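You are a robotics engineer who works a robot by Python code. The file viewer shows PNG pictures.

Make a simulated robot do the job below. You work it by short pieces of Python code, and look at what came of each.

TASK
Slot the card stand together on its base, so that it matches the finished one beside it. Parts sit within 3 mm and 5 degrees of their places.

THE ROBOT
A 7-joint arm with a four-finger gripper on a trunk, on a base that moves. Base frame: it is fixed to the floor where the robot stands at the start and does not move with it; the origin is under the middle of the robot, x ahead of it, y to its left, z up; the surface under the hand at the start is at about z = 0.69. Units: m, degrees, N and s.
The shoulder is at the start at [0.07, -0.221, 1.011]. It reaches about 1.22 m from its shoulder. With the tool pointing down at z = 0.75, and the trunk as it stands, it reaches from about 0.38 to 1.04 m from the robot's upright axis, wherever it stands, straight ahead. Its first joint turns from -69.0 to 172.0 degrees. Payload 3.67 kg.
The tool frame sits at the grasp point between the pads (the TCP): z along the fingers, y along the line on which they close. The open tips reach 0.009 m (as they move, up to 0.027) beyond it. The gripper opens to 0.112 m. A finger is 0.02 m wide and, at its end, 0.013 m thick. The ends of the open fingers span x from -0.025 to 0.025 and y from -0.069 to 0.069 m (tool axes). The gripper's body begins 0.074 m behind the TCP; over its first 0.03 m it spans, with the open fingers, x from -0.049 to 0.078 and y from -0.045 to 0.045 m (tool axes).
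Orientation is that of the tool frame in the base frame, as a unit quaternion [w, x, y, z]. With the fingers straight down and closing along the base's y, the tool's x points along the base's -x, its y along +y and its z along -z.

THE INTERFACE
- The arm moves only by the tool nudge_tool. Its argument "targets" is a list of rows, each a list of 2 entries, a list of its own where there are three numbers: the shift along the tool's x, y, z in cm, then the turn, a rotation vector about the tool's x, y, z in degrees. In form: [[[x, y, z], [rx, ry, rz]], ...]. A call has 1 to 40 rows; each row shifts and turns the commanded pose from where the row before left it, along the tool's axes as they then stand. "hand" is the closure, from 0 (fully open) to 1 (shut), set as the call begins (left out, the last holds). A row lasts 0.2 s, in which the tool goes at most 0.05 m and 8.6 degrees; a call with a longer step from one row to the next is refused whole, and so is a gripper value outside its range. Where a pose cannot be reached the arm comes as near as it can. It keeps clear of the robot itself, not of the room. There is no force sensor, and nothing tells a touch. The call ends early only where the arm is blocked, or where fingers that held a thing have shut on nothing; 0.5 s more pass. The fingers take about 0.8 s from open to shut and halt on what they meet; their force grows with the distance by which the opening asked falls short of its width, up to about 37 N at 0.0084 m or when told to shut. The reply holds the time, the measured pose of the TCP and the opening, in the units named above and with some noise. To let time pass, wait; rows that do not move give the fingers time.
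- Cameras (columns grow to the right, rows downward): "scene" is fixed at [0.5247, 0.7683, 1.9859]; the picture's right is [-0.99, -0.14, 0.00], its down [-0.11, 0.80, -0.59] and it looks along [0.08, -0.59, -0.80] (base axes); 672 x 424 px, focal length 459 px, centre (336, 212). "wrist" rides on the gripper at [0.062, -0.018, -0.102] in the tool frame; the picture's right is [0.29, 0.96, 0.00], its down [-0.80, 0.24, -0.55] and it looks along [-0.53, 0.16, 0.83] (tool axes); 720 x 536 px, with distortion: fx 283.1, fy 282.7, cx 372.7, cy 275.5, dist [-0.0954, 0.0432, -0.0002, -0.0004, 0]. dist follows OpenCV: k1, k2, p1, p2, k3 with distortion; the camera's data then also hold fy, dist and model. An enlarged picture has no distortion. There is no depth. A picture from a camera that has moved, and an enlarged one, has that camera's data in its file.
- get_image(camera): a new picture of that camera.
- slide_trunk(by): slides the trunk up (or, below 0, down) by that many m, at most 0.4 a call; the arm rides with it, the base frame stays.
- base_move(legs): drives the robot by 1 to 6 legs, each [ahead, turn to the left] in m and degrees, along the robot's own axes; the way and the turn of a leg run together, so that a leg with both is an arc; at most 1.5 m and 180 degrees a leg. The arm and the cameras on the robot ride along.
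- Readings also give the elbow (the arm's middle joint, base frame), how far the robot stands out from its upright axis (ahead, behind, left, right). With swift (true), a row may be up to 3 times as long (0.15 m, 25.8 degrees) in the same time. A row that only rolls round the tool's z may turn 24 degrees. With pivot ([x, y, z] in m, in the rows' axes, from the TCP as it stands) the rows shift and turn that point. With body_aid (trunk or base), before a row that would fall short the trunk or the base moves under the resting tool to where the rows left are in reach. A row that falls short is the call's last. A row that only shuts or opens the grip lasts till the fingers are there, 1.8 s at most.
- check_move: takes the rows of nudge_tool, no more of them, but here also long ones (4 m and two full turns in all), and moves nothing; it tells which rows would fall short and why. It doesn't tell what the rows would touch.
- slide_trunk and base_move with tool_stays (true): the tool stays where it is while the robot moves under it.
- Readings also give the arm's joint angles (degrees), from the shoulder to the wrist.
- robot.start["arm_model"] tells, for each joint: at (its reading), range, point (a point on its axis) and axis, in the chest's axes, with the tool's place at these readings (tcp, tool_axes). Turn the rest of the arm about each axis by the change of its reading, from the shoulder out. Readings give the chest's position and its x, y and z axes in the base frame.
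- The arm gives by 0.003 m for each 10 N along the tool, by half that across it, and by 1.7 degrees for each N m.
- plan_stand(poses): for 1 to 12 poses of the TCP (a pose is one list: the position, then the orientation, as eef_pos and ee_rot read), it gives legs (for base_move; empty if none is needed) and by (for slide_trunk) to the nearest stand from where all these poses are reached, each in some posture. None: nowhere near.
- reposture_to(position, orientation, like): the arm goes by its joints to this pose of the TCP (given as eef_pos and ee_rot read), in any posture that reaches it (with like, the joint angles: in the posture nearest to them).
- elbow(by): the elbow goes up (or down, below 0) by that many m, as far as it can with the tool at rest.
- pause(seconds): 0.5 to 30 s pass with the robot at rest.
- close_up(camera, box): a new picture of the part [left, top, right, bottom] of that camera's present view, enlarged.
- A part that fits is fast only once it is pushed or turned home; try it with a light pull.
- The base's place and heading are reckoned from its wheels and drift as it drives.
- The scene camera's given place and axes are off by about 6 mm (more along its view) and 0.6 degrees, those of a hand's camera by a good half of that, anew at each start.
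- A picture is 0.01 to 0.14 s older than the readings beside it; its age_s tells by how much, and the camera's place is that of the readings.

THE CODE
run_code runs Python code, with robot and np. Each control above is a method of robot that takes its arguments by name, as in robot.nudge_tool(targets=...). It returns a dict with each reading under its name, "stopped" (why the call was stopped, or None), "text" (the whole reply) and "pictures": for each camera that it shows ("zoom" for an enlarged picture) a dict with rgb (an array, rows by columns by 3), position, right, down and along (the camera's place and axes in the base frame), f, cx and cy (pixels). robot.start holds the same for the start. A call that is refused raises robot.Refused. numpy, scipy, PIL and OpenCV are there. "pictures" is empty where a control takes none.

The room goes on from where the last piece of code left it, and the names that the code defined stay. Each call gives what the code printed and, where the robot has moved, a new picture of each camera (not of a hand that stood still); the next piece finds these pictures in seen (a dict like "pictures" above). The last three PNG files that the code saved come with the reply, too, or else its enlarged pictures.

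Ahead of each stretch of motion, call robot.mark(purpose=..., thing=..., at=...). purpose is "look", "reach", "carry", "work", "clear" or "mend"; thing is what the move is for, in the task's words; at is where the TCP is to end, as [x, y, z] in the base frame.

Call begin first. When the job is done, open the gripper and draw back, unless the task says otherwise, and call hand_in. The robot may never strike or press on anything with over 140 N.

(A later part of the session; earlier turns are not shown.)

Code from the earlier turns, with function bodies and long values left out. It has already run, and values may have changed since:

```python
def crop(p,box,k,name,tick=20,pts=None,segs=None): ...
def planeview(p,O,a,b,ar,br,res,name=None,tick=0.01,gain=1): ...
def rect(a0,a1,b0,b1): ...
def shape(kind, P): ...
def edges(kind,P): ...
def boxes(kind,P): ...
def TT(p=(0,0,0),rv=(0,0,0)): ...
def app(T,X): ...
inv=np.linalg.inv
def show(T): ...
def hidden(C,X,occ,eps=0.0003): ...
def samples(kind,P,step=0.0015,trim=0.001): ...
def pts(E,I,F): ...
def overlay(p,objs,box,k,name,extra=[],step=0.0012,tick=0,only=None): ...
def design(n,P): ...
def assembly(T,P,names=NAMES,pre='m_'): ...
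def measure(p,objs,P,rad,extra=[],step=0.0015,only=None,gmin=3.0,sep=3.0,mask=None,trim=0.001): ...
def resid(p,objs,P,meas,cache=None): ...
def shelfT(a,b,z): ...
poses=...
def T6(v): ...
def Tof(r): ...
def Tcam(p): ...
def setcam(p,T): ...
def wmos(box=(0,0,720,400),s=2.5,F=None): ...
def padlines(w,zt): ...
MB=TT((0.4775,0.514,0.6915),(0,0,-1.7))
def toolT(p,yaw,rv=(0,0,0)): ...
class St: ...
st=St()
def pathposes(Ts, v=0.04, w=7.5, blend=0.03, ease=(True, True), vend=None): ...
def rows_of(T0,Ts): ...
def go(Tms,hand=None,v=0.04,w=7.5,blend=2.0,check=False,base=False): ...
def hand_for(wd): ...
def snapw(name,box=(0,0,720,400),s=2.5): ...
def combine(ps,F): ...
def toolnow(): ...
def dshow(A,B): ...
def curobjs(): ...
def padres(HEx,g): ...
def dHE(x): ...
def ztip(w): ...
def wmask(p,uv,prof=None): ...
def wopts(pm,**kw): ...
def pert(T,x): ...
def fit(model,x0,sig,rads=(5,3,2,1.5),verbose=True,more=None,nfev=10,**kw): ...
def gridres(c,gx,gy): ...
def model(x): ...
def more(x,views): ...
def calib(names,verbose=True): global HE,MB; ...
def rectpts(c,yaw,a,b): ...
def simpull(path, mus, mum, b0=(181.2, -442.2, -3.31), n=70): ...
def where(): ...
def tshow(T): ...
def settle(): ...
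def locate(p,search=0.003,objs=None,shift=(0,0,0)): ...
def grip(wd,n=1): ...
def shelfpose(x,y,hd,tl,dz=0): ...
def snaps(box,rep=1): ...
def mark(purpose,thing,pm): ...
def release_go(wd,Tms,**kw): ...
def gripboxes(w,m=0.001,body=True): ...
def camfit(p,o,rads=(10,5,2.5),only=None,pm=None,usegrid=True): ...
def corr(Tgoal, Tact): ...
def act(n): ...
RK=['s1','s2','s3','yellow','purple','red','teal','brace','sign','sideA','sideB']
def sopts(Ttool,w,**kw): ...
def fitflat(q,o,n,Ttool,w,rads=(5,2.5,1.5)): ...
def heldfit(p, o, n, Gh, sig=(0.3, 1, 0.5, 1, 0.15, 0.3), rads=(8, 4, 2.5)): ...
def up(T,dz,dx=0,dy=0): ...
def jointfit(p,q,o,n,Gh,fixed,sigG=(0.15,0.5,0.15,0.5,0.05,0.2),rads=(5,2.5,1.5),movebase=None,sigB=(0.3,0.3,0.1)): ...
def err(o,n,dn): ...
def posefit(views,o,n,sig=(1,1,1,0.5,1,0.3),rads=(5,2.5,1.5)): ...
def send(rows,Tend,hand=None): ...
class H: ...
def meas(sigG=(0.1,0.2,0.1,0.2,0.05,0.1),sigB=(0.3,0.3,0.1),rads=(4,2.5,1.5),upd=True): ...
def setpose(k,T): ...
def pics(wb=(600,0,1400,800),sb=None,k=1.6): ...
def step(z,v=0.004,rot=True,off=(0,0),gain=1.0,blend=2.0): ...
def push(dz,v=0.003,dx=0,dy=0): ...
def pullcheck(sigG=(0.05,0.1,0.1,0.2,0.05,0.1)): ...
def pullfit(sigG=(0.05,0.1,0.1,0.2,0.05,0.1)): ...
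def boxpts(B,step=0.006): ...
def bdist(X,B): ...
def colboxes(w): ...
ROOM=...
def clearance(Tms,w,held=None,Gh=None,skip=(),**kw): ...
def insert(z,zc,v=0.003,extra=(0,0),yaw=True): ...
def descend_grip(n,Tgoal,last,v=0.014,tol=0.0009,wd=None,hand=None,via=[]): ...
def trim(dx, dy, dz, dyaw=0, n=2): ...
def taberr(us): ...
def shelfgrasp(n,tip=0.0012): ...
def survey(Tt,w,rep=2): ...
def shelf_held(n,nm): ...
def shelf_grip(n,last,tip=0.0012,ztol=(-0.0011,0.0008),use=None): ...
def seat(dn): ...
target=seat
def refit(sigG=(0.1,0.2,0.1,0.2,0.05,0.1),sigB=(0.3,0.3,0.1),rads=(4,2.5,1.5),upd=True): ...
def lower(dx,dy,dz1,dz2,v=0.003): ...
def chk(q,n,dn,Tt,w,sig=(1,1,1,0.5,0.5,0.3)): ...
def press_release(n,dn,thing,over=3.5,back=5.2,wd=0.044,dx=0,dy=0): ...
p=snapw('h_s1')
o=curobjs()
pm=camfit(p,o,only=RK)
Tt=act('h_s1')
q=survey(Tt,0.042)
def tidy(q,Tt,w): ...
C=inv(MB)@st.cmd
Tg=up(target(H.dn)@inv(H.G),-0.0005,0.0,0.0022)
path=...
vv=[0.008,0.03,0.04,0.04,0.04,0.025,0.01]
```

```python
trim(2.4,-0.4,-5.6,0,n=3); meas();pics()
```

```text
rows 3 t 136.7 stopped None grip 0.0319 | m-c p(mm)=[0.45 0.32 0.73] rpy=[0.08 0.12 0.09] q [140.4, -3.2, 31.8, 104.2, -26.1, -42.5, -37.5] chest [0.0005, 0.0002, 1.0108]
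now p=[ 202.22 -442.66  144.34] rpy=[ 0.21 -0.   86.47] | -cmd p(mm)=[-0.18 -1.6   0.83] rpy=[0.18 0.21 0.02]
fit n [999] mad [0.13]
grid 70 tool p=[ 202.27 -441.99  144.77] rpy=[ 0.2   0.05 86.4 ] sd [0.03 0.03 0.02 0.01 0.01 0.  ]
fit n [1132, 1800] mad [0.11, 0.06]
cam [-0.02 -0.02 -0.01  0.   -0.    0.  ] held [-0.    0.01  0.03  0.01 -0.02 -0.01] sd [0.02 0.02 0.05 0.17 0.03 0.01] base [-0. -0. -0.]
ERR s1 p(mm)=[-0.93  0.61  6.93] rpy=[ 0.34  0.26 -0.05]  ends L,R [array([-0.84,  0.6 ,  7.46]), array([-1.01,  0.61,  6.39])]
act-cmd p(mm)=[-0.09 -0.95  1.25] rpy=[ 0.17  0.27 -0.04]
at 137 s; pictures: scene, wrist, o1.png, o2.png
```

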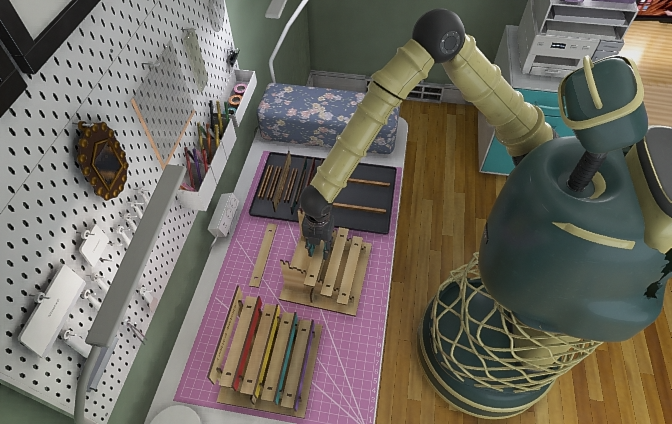

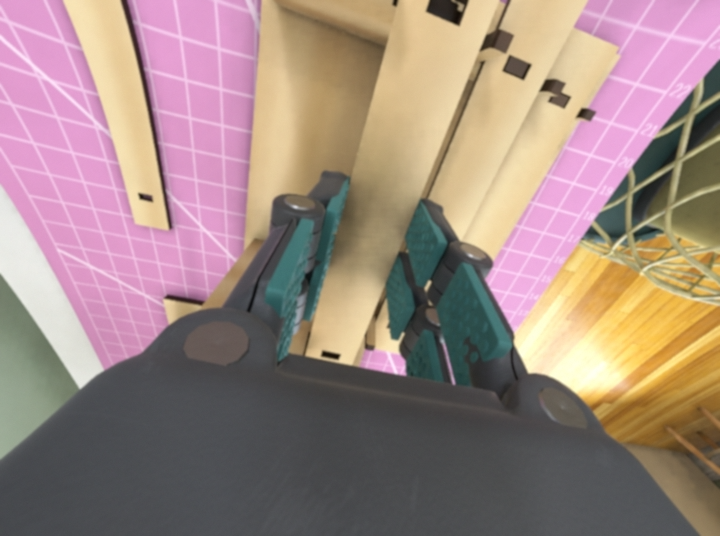

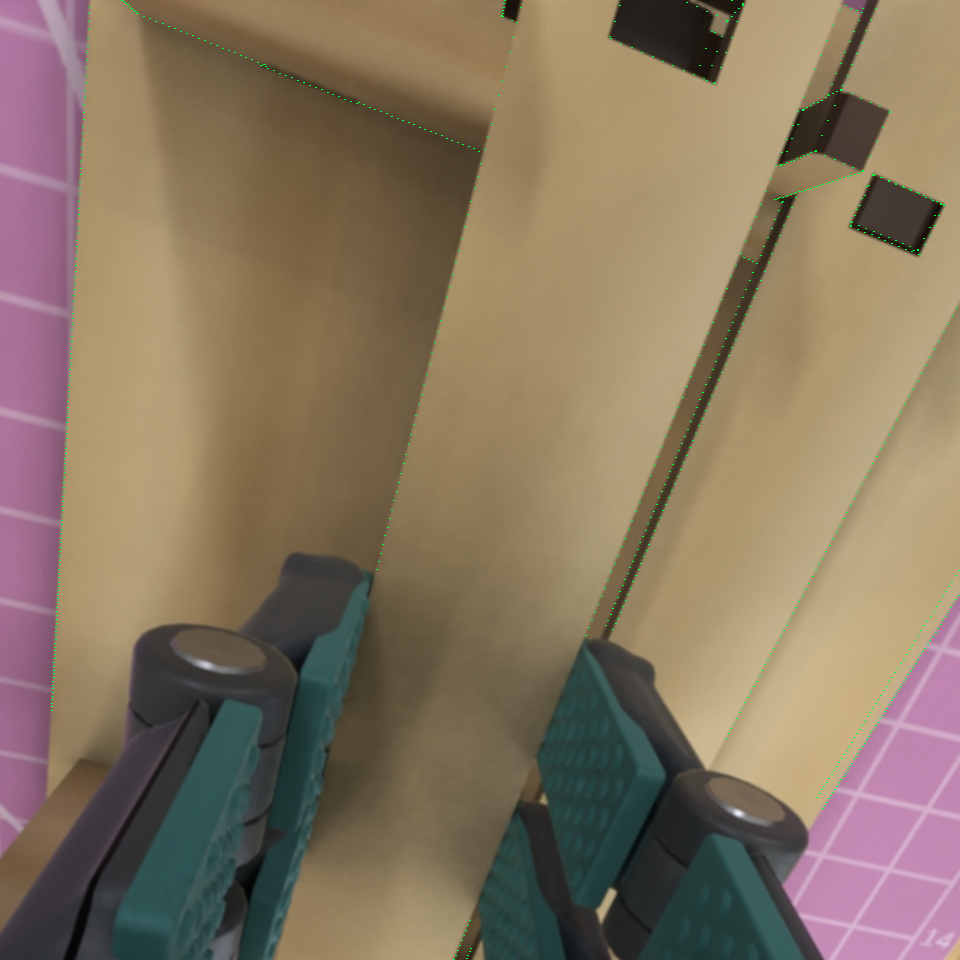

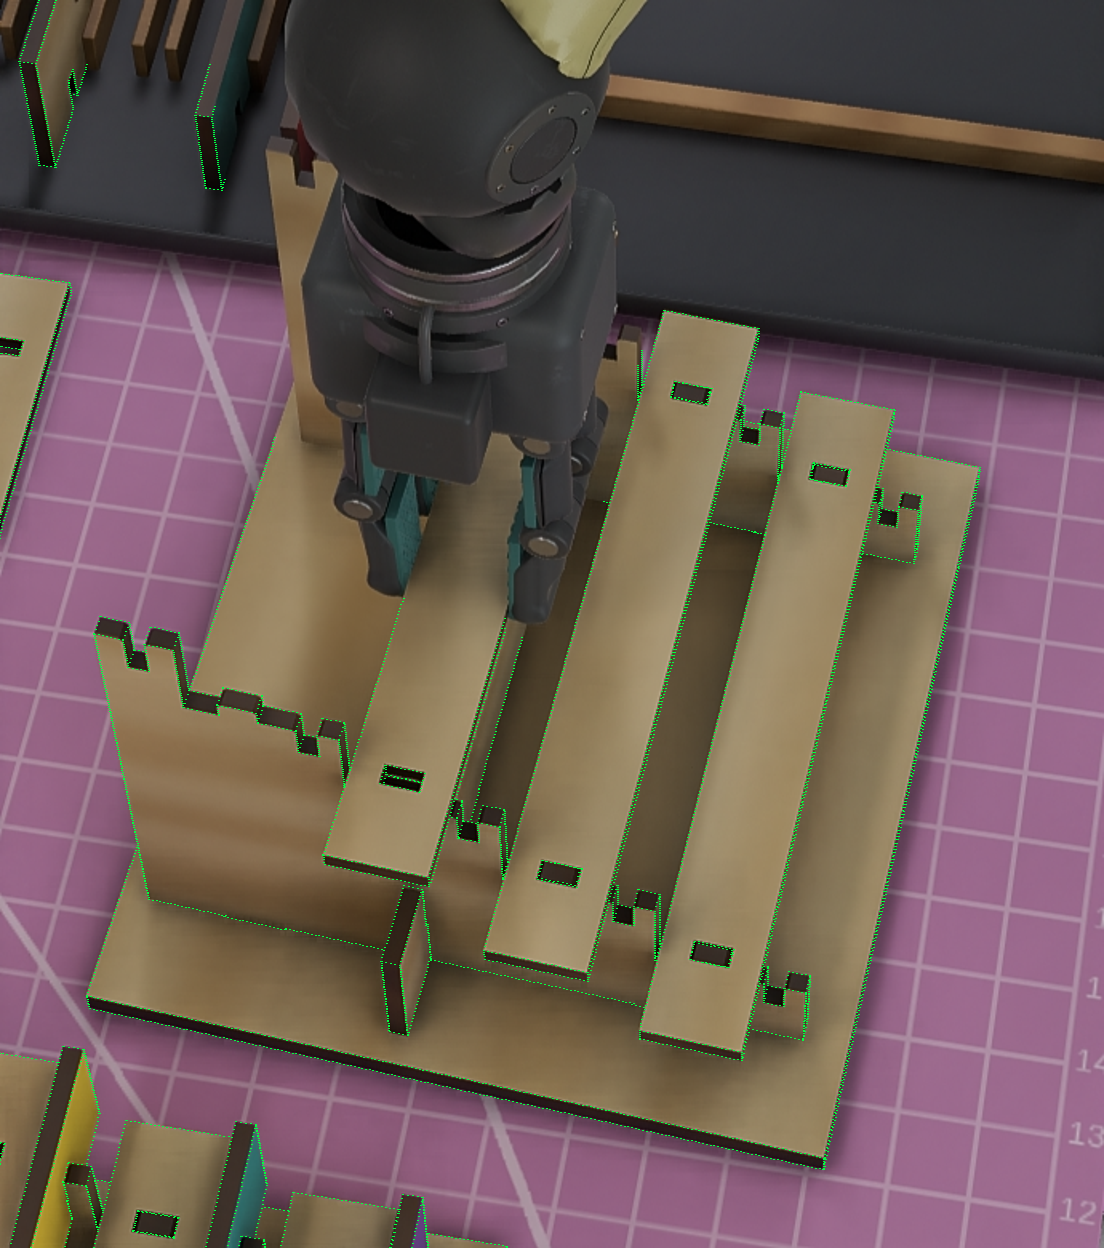

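```python
trim(0.8,-0.55,-1.7,0,n=2); meas();
```

```text
rows 2 t 137.5 stopped None grip 0.0319 | m-c p(mm)=[-0.9   0.34  0.13] rpy=[0.08 0.12 0.09] q [140.3, -3.2, 31.7, 104.2, -26.2, -42.3, -37.5] chest [0.0005, 0.0003, 1.0108]
now p=[ 203.51 -442.89  141.6 ] rpy=[ 0.15  0.05 86.4 ] | -cmd p(mm)=[ 0.36 -1.25 -0.21] rpy=[ 0.13  0.27 -0.05]
fit n [1005] mad [0.13]
grid 70 tool p=[ 202.98 -443.1   142.51] rpy=[ 0.16  0.06 86.4 ] sd [0.03 0.03 0.02 0.01 0.01 0.  ]
fit n [1125, 1796] mad [0.12, 0.06]
cam [-0.02 -0.03 -0.02  0.01 -0.   -0.  ] held [ 0.01  0.   -0.01 -0.01 -0.02 -0.  ] sd [0.03 0.02 0.05 0.18 0.03 0.01] base [ 0.    0.01 -0.  ]
ERR s1 p(mm)=[-0.16 -0.5   4.67] rpy=[ 0.33  0.28 -0.05]  ends L,R [array([-0.09, -0.5 ,  5.19]), array([-0.24, -0.49,  4.15])]
act-cmd p(mm)=[-0.15 -1.46  0.69] rpy=[ 0.14  0.28 -0.04]
at 137 s; pictures: scene, wrist, 984_zoom.png, 985_zoom.png, 986_zoom.png
```

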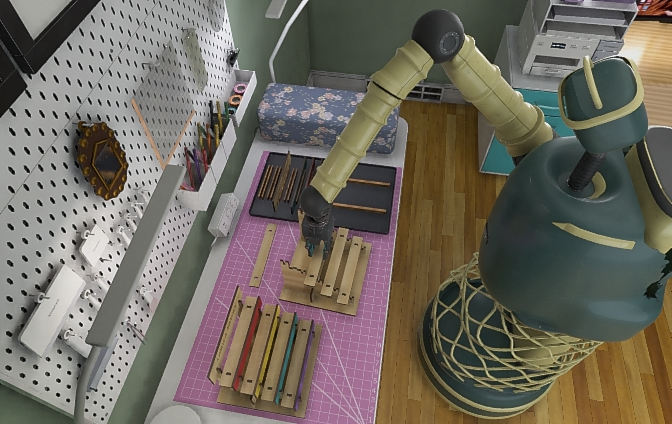

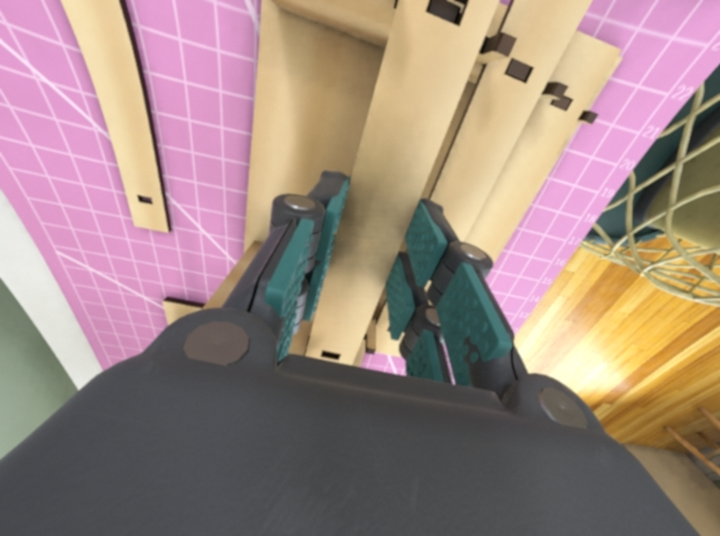

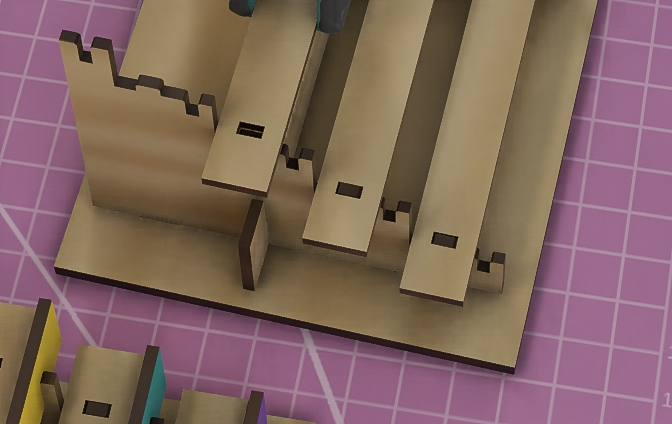

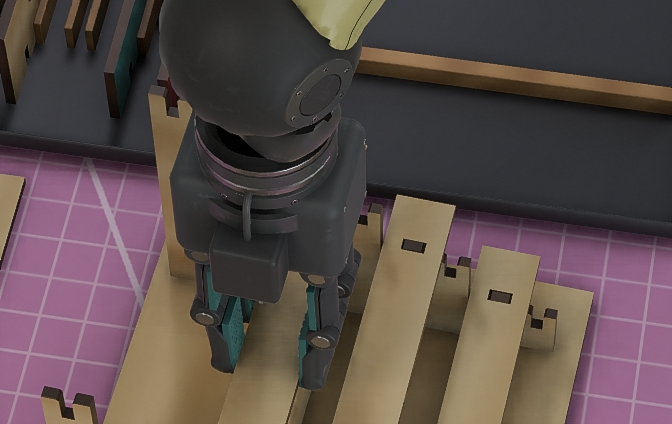

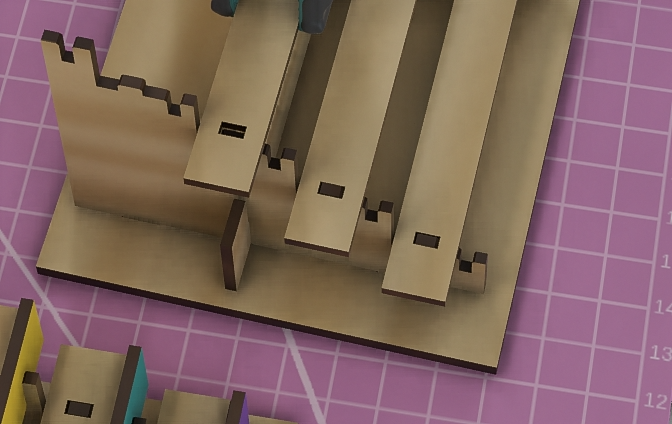

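```python
def home(thing,over=4.5,rest=0.7,dx=0,dy=0,v=0.003):
    Tg=target(H.dn)@inv(H.G); mark('work',thing,Tg[:3,3])
    z=H.E[2,3]*1000; C=inv(MB)@st.cmd; R=T6(poses['base'][1])[:3,:3]
    A=TT(R@np.array([dx,dy,-z-over])/1000)@C; B=TT(R@np.array([dx,dy,-z-rest])/1000)@C
    Ts=pathposes([st.cmd,MB@A],v,7.5,1.0); Ts+=[Ts[-1]]; Ts+=pathposes([Ts[-1],MB@B],0.004,7.5,1.0)
    send(rows_of(st.cmd,Ts),Ts[-1]); settle()
def release(thing,wd):
    setpose(H.n,target(H.dn)); H.placed.append(H.n); H.fixed.append(H.n); H.dns[H.n]=H.dn
    C=inv(MB)@st.cmd; mark('clear',thing,up(C,0.04)[:3,3]); grip(wd,1)
home('third shelf',dx=0.2,dy=0.15); meas(sigG=(0.2,0.2,0.5,0.5,0.15,0.1)); pics()
```

```text
rows 8 t 139.3 stopped None grip 0.0319 | m-c p(mm)=[0.29 0.02 0.9 ] rpy=[-0.01  0.05  0.09] q [140.0, -3.4, 31.5, 104.3, -26.3, -41.9, -37.5] chest [0.0005, 0.0004, 1.0107]
now p=[ 203.65 -443.36  137.1 ] rpy=[ 0.07  0.02 86.51] | -cmd p(mm)=[ 0.27 -1.86  0.66] rpy=[0.05 0.24 0.07]
fit n [973] mad [0.15]
grid 66 tool p=[ 203.32 -443.82  137.5 ] rpy=[ 0.01 -0.03 86.38] sd [0.03 0.05 0.02 0.01 0.01 0.  ]
fit n [1067, 1724] mad [0.13, 0.16]
cam [-0.   -0.45 -0.02  0.06 -0.    0.04] held [ 0.11 -0.01 -0.01  0.15  0.06 -0.02] sd [0.1  0.04 0.12 0.37 0.07 0.02] base [-0.03 -0.26  0.02]
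ERR s1 p(mm)=[ 0.29 -1.44 -0.28] rpy=[ 0.17  0.04 -0.03]  ends L,R [array([ 0.34, -1.44, -0.01]), array([ 0.25, -1.44, -0.55])]
act-cmd p(mm)=[-0.04 -2.66  1.1 ] rpy=[ 0.03  0.19 -0.02]
at 139 s; pictures: scene, wrist, o1.png, o2.png
```

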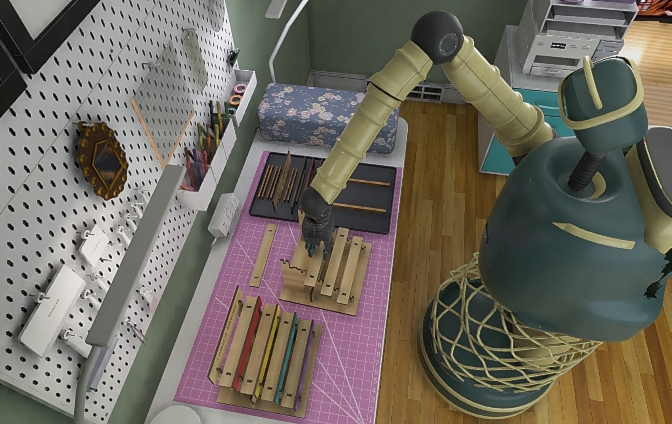

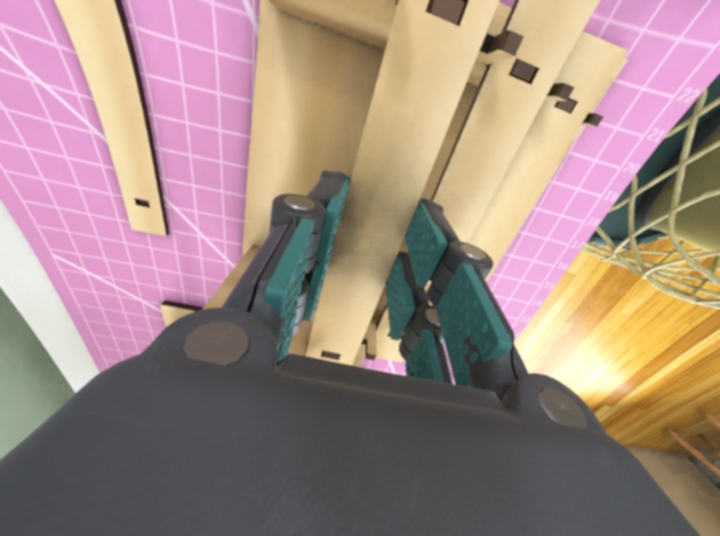

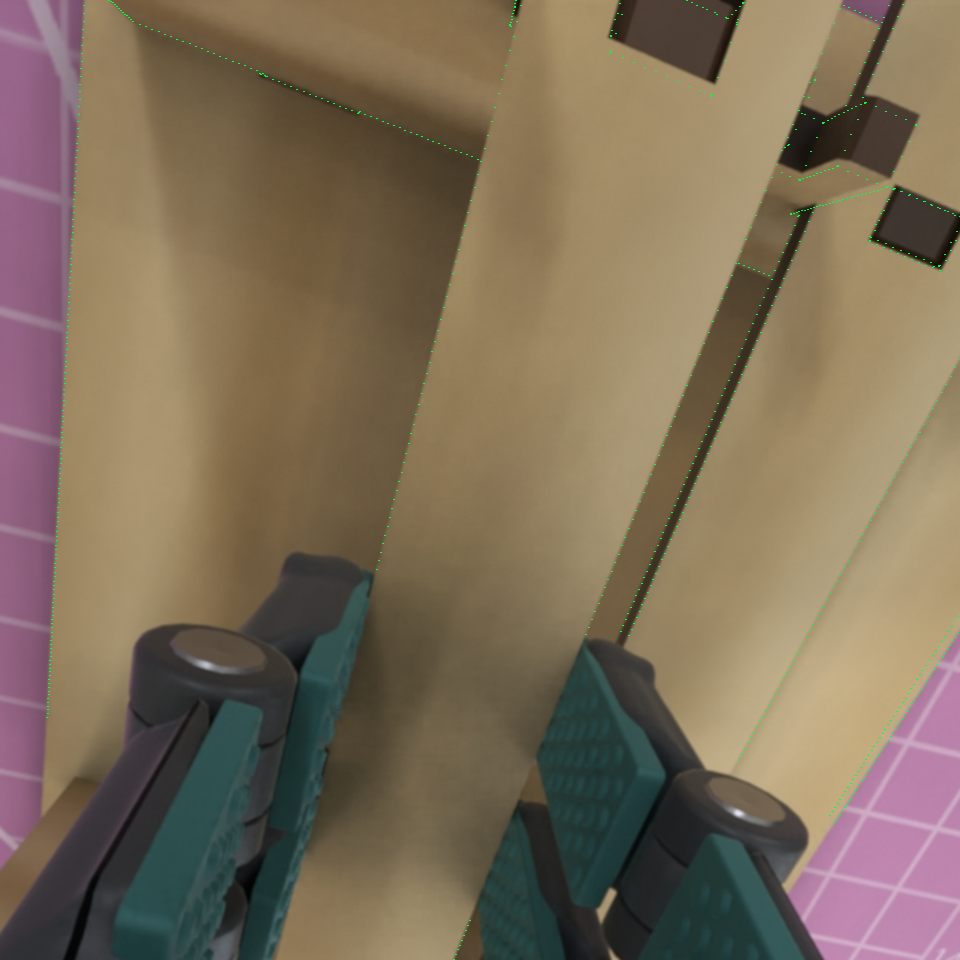

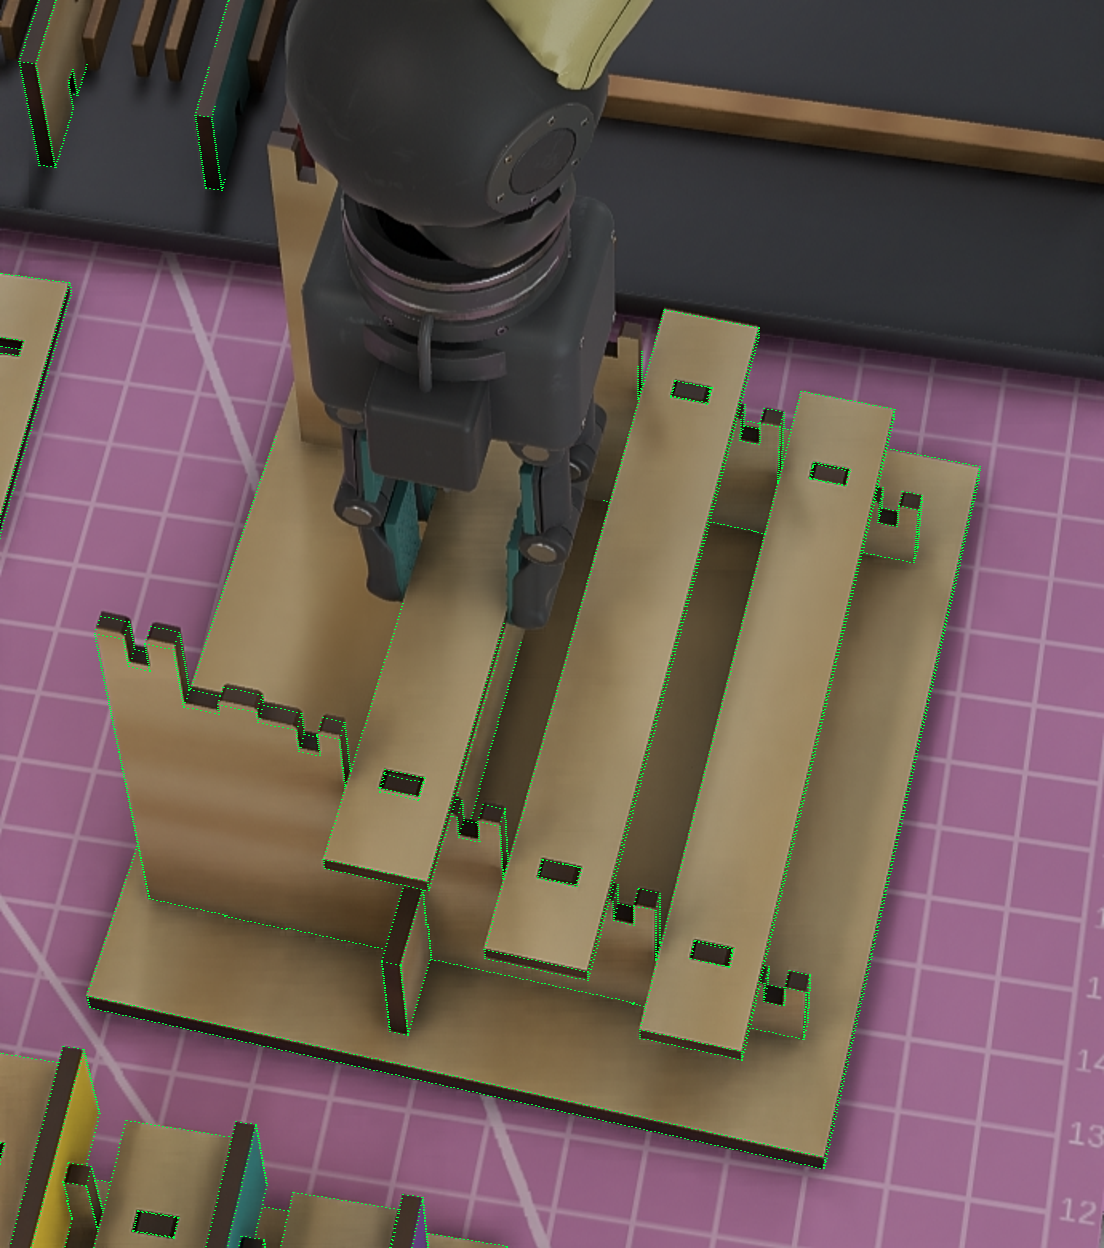

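```python
release('third shelf',0.044)
C=inv(MB)@st.cmd
Th=up(shelfgrasp('s4',0.0015),0.020,0.0,0.0017)
path=[up(C,0.028,0.001), up(C,0.032,0.05,0.0), up(C,0.0,0.15,-0.01), up(Th,0.03,-0.004,0.003), Th]
vv=[0.02,0.04,0.04,0.04,0.02]
print(clearance(path,0.044,v=vv)); go(path,v=vv,check=True);
```

```text
rows 1 t 139.9 stopped None grip 0.0446 | m-c p(mm)=[ 0.19 -0.48  0.6 ] rpy=[0.   0.21 0.09] q [140.0, -3.4, 31.4, 104.3, -26.3, -41.9, -37.5] chest [0.0006, 0.0003, 1.0108]
rows 11 clear: [(('hand', 's1'), 5.3, 0), (('hand', 's4'), 16.9, 10)]
0.00534249900954703
11 every row is in reach
at 140 s; pictures: scene, wrist
```

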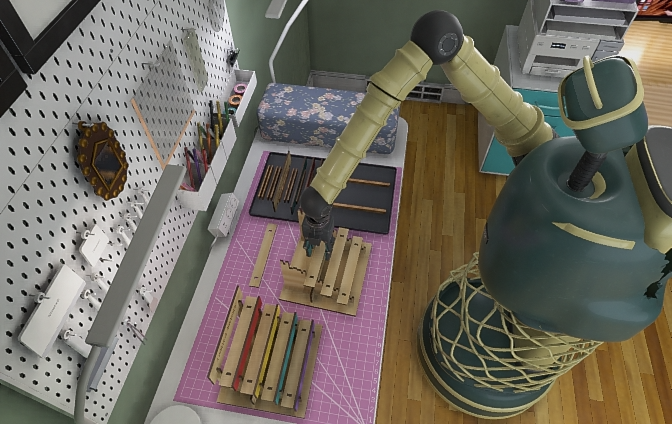

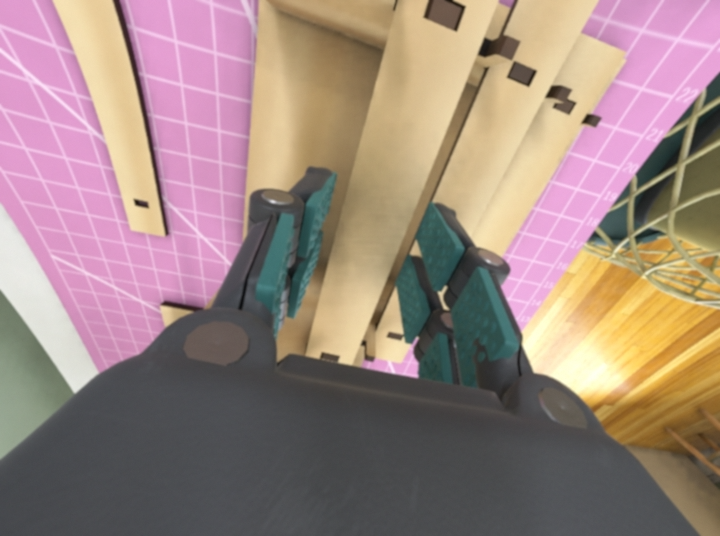

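```python
mark('reach','fourth shelf',shelfgrasp('s4',0.0015)[:3,3])
go(path,v=vv); Tt=settle()
q=survey(Tt,0.044); tidy(q,Tt,0.044)
overlay(q,curobjs(),None,1.6,'o2.png',extra=sopts(Tt,0.044)['extra'])
p=snapw('h_s4'); o=curobjs(); pm=camfit(p,o,only=['s4','base'])
overlay(pm,o,None,0.85,'o1.png',extra=wopts(pm)['extra'])
```

```text
rows 11 t 142.6 stopped None grip 0.0446 | m-c p(mm)=[-1.87 -0.48  2.19] rpy=[ 0.35 -0.18 -0.06] q [119.5, -2.3, 28.2, 74.9, -30.0, -51.4, -51.9] chest [0.0005, 0.0003, 1.0108]
now p=[ 396.61 -471.     50.08] rpy=[ 0.2  -0.02 90.12] | -cmd p(mm)=[-2.17 -2.86  1.78] rpy=[ 0.2  -0.02 -0.04]
fit n [507] mad [0.06]
base [ 181.6  -442.42    9.      0.      0.     -3.64]
fit n [495] mad [0.08]
sideA d [ 0.1   0.08 -0.    0.01 -0.01  0.04] sd [0.04 0.06 0.03 0.03 0.02 0.03]
ERR sideA p(mm)=[-0.2  -0.13 -0.  ] rpy=[ 0.01 -0.01  0.07]
  tab y [-0.23, -0.18, -0.13, -0.08]
fit n [426] mad [0.08]
sideB d [ 0.02  0.05 -0.    0.01 -0.    0.  ] sd [0.04 0.07 0.03 0.04 0.02 0.04]
ERR sideB p(mm)=[-0.32 -0.02 -0.  ] rpy=[ 0.01 -0.   -0.  ]
  tab y [-0.03, -0.03, -0.04, -0.05]
fit n [222] mad [0.04]
s3 d [-0.09 -0.34 -0.    0.   -0.    0.17] sd [0.04 0.04 0.02 0.02 0.02 0.03]
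  vs seat p(mm)=[-0.07 -0.34 -0.  ] rpy=[0.   0.   0.17]
ERR s3 p(mm)=[-0.33 -0.47 -0.  ] rpy=[0.   0.   0.13]
fit n [222] mad [0.03]
s2 d [-0.4   0.38  0.   -0.01  0.   -0.  ] sd [0.04 0.04 0.02 0.02 0.02 0.03]
  vs seat p(mm)=[-0.42  0.35  0.  ] rpy=[-0.01 -0.   -0.  ]
ERR s2 p(mm)=[-0.69  0.25  0.  ] rpy=[-0.01 -0.   -0.04]
fit n [221] mad [0.03]
s1 d [ 0.1  -0.47  0.   -0.    0.    0.02] sd [0.04 0.04 0.02 0.02 0.02 0.03]
  vs seat p(mm)=[ 0.13 -0.47  0.  ] rpy=[-0.   -0.    0.02]
ERR s1 p(mm)=[-0.14 -0.55  0.  ] rpy=[-0.   -0.   -0.02]
fit n [524] mad [0.17]
grid 20 tool p=[ 396.97 -470.44   49.15] rpy=[ 0.2   0.07 90.14] sd [0.03 0.06 0.03 0.02 0.01 0.01]
at 143 s; pictures: scene, wrist, o2.png, o1.png
```

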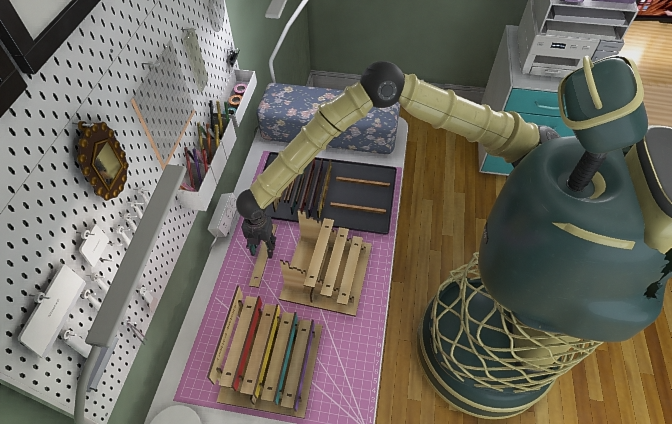

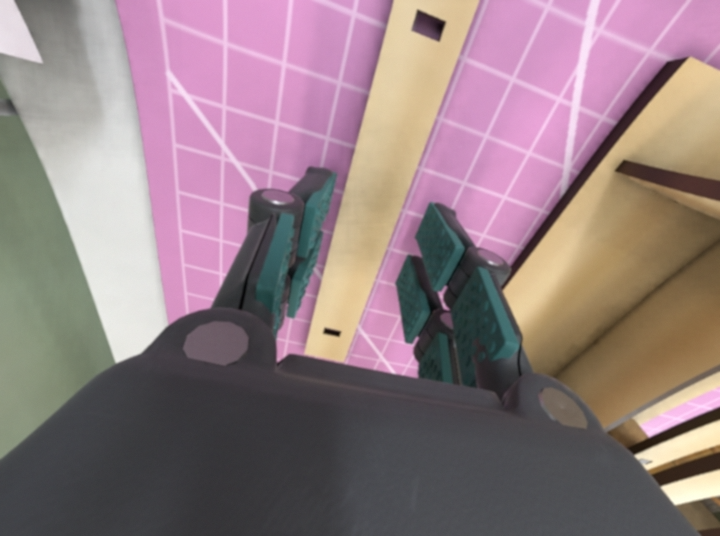

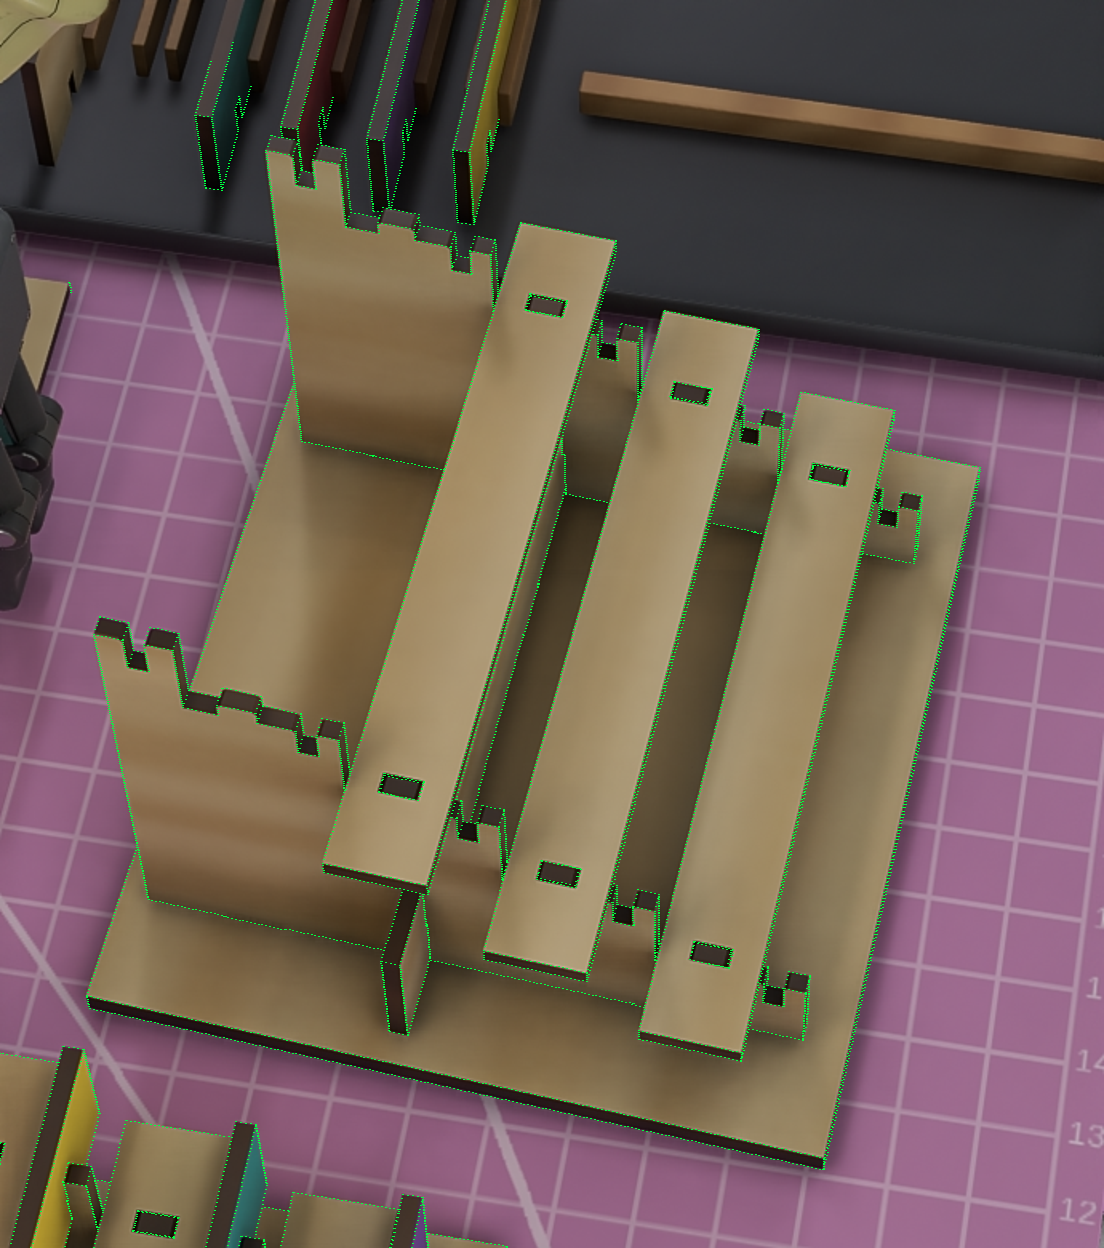

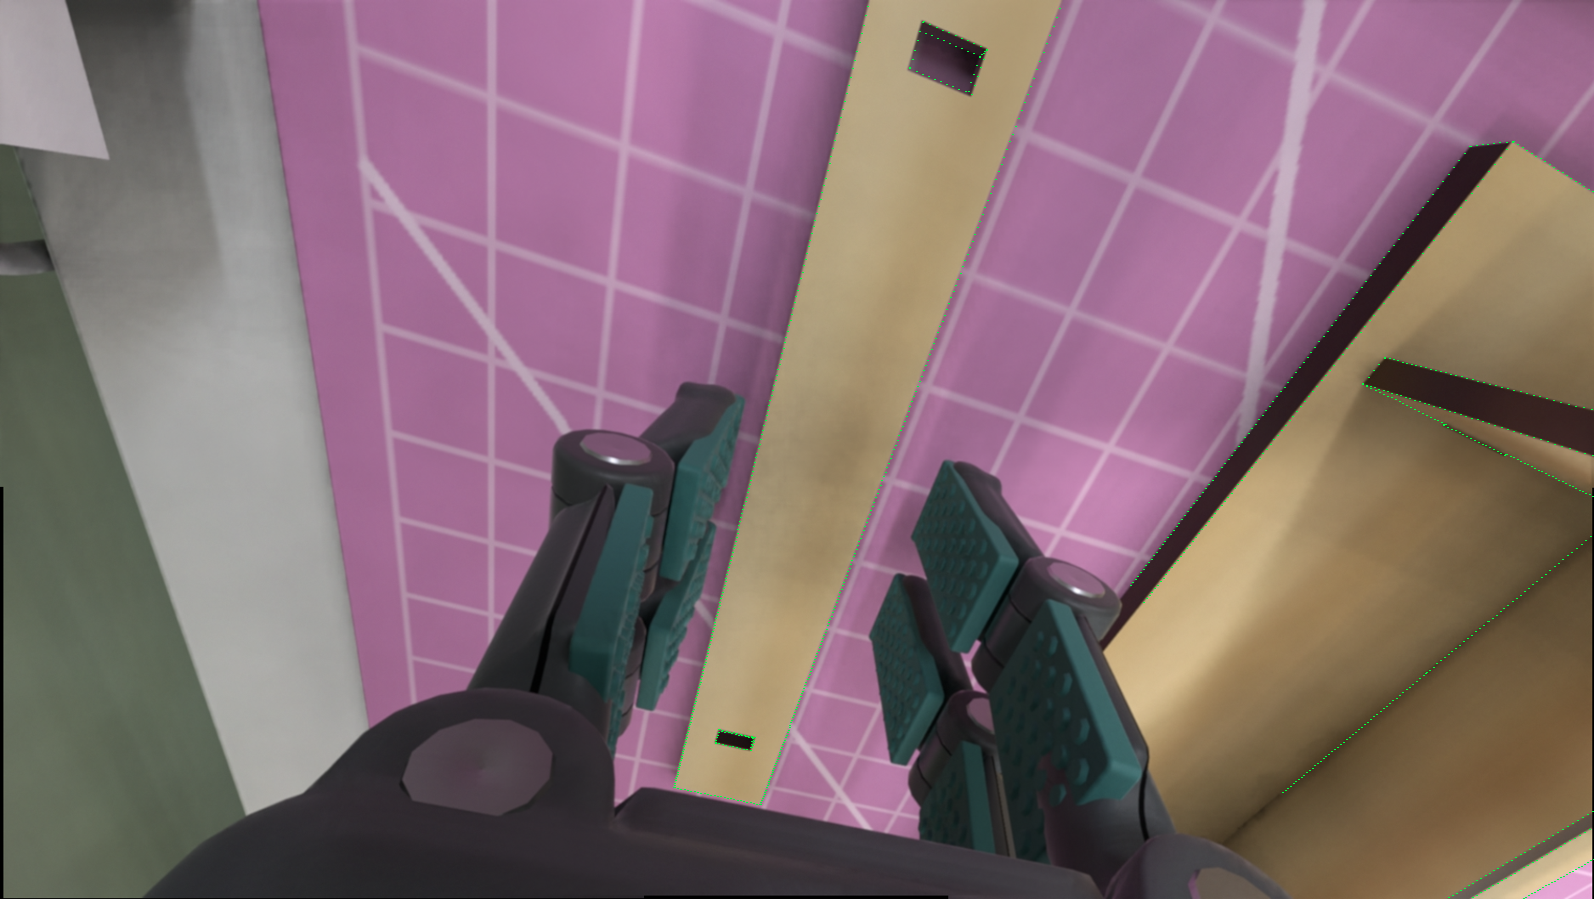

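```python
shelf_grip('s4','h_s4',tip=0.0016,ztol=(-0.0011,0.0009),use=['s4','base'])
H.fixed.remove('s4'); H.dn='shelf3'
C=inv(MB)@st.cmd; Tg=up(target(H.dn)@inv(H.G),-0.0007,0.0,0.0017)
path=[up(C,0.016), up(C,0.15,-0.025,0.01), up(Tg,0.056,0.08,-0.005), up(Tg,0.054,-0.004,0), up(Tg,0.036,-0.009,0), up(Tg,0.012,-0.003)]
vv=[0.008,0.04,0.04,0.035,0.02,0.012]
clearance(path,0.032,'s4',H.G,v=vv); clearance(path[:-1],0.032,'s4',H.G,v=vv[:-1])
```

```text
rows 5 t 143.9 stopped None grip 0.0446 | m-c p(mm)=[-0.8  -1.19  0.94] rpy=[-0.01  0.13  0.08] q [117.8, -3.1, 27.4, 73.9, -30.3, -50.7, -51.8] chest [0.0007, 0.0004, 1.0108]
now p=[ 399.76 -468.88   28.19] rpy=[-0.37  0.07 90.03] | -cmd p(mm)=[-0.69 -1.46  0.64] rpy=[-0.17  0.14 -0.15]
fit n [561] mad [0.14]
grid 17 tool p=[ 399.44 -469.65   28.51] rpy=[-0.3   0.02 90.11] sd [0.05 0.07 0.05 0.03 0.02 0.01]
grasp offset [0.76 0.12 0.11]
rows 3 t 144.9 stopped None grip 0.032 | m-c p(mm)=[-0.7  -1.59  0.64] rpy=[-0.02 -0.04  0.08] q [117.8, -3.1, 27.4, 73.8, -30.3, -50.7, -51.8] chest [0.0006, 0.0003, 1.0108]
now p=[ 399.9  -469.15   27.9 ] rpy=[-0.36  0.06 90.02] | -cmd p(mm)=[-0.56 -1.74  0.35] rpy=[-0.16  0.13 -0.16]
G0 p(mm)=[-0.03  0.75 28.51] rpy=[-179.7     0.02  -90.05]
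fit n [163] mad [0.04]
held d [-0.23 -0.21 -0.41  0.02 -0.14 -0.04] sd [0.04 0.04 0.08 0.38 0.07 0.02]
p(mm)=[-0.26 -0.21 28.1 ] rpy=[-179.56    0.04  -90.04]
rows 15 clear: [(('part', 'sideA'), 4.0, 14), (('part', 'sideB'), 4.0, 14), (('hand', 'lamp1'), 16.2, 5)]
rows 13 clear: [(('part', 'sideA'), 10.1, 12), (('part', 'sideB'), 10.1, 12), (('hand', 'lamp1'), 15.6, 5)]
at 145 s; pictures: scene, wrist, o1.png
```

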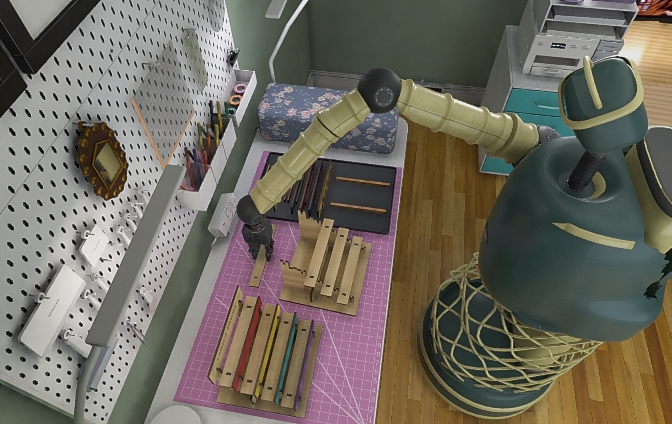

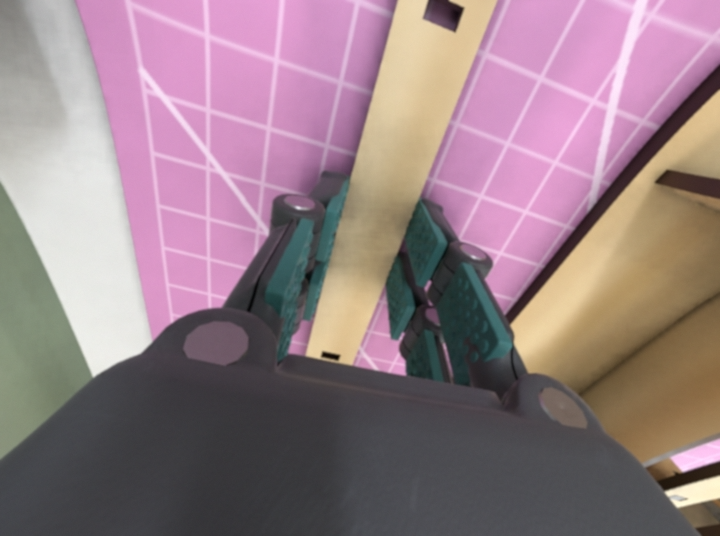

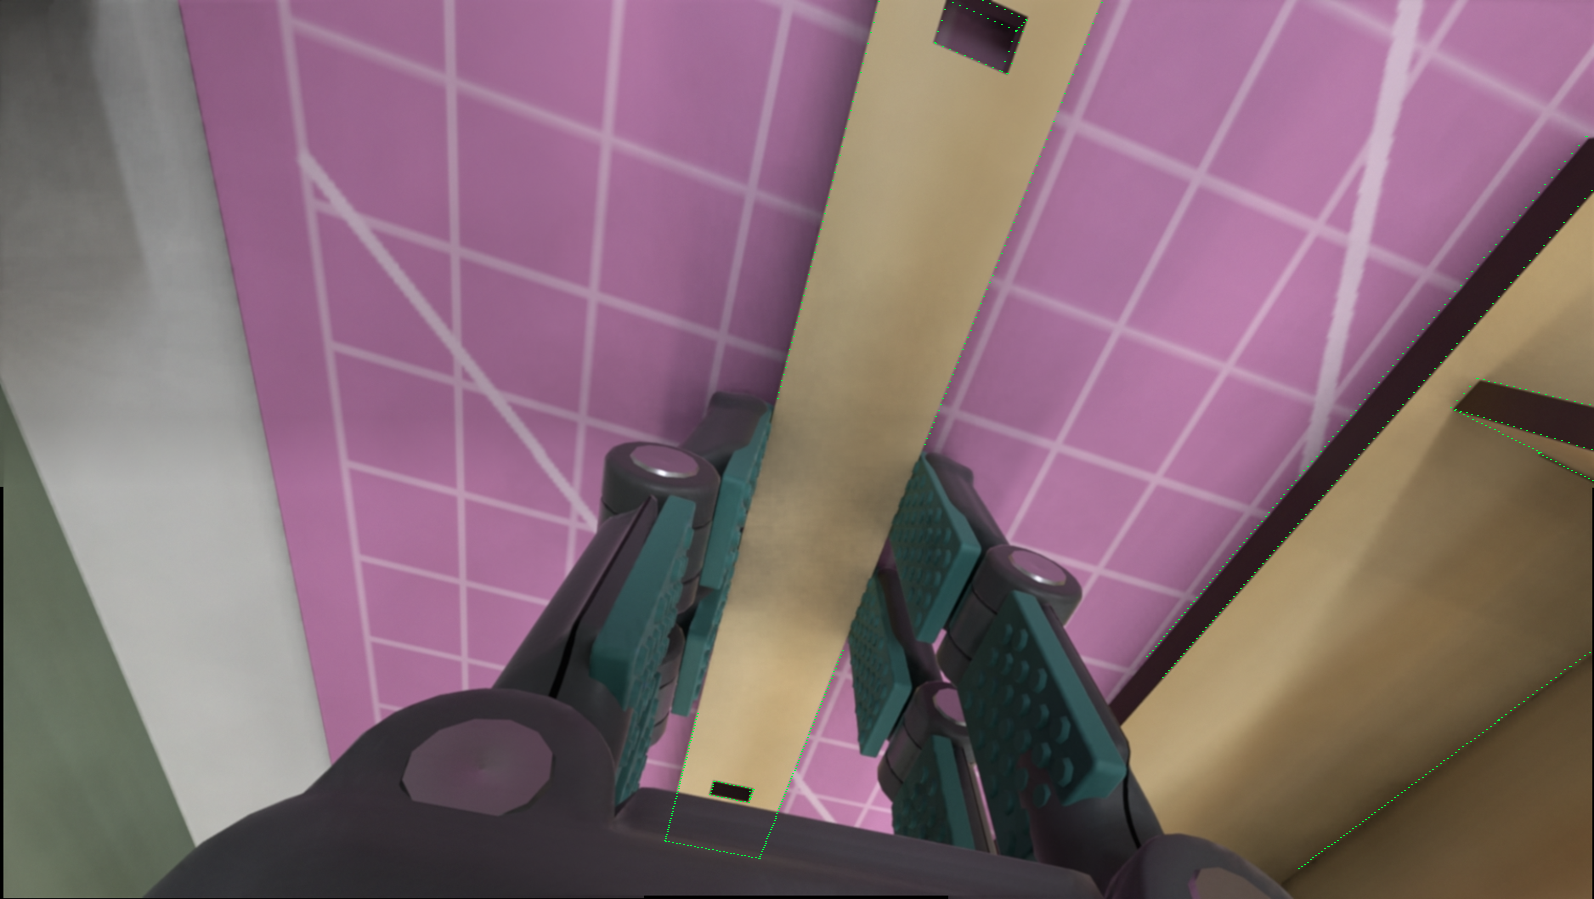

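```python
print({k:(v*1000).round(0).tolist() for k,v in ROOM.items()})
path=[up(C,0.016), up(C,0.13,-0.045,-0.005), up(Tg,0.056,0.075,-0.022), up(Tg,0.054,-0.004,-0.002), up(Tg,0.036,-0.009,0), up(Tg,0.012,-0.003)]
vv=[0.008,0.04,0.035,0.035,0.02,0.012]
clearance(path,0.032,'s4',H.G,v=vv)
for T in pathposes([C]+path,vv,7.5,2.0): print((T[:3,3]*1000).round(0))
```

```text
{'holders': [[[512.0, -970.0, 255.0], [600.0, -430.0, 450.0]]], 'socket': [[[515.0, -620.0, 0.0], [580.0, -460.0, 100.0]]], 'lamp1': [[[440.0, -470.0, 420.0], [580.0, 100.0, 620.0]]], 'cover': [[[0.0, -1150.0, 0.0], [560.0, -940.0, 170.0]]]}
rows 15 clear: [(('part', 'sideA'), 4.0, 14), (('part', 'sideB'), 4.0, 14)]
[ 400. -467.   30.]
[ 400. -467.   35.]
[ 397. -468.   49.]
[ 387. -469.   77.]
[ 373. -470.  113.]
[ 359. -471.  149.]
[ 345. -471.  181.]
[ 331. -468.  211.]
[ 308. -463.  226.]
[ 276. -455.  227.]
[ 252. -448.  221.]
[ 244. -446.  208.]
[ 245. -445.  195.]
[ 247. -445.  187.]
[ 248. -445.  184.]
at 145 s; pictures: none, as the robot has not moved
```

```python
H.box=(262,190,380,322)
mark('carry','fourth shelf',Tg[:3,3]); go(path,v=vv); settle(); meas(sigG=(0.2,0.2,0.3,0.3,0.15,0.1),rads=(6,3,1.5)); pics()
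```

```text
rows 15 t 148.2 stopped None grip 0.032 | m-c p(mm)=[-1.54 -1.31  0.65] rpy=[0.31 0.07 0.17] q [139.9, -1.7, 32.0, 97.5, -25.2, -49.6, -41.1] chest [0.0014, -0.0004, 1.0107]
now p=[ 245.95 -446.37  185.67] rpy=[-0.2   0.21 86.55] | -cmd p(mm)=[-2.07 -1.06  1.27] rpy=[0.25 0.14 0.27]
fit n [482] mad [0.11]
grid 77 tool p=[ 246.64 -447.6   185.29] rpy=[-0.21  0.37 86.42] sd [0.04 0.04 0.03 0.01 0.01 0.  ]
fit n [647, 1985] mad [0.09, 0.07]
cam [-0.04 -0.05 -0.    0.01 -0.01  0.  ] held [ 0.06  0.02  0.03 -0.06 -0.1   0.02] sd [0.03 0.03 0.07 0.24 0.04 0.01] base [-0.02 -0.01  0.  ]
ERR s4 p(mm)=[-4.48 -0.91 12.16] rpy=[0.32 0.37 0.12]  ends L,R [array([-4.66, -0.91, 12.66]), array([-4.3 , -0.91, 11.66])]
act-cmd p(mm)=[-1.38 -2.39  0.89] rpy=[0.24 0.3  0.14]
at 148 s; pictures: scene, wrist, o1.png, o2.png
```

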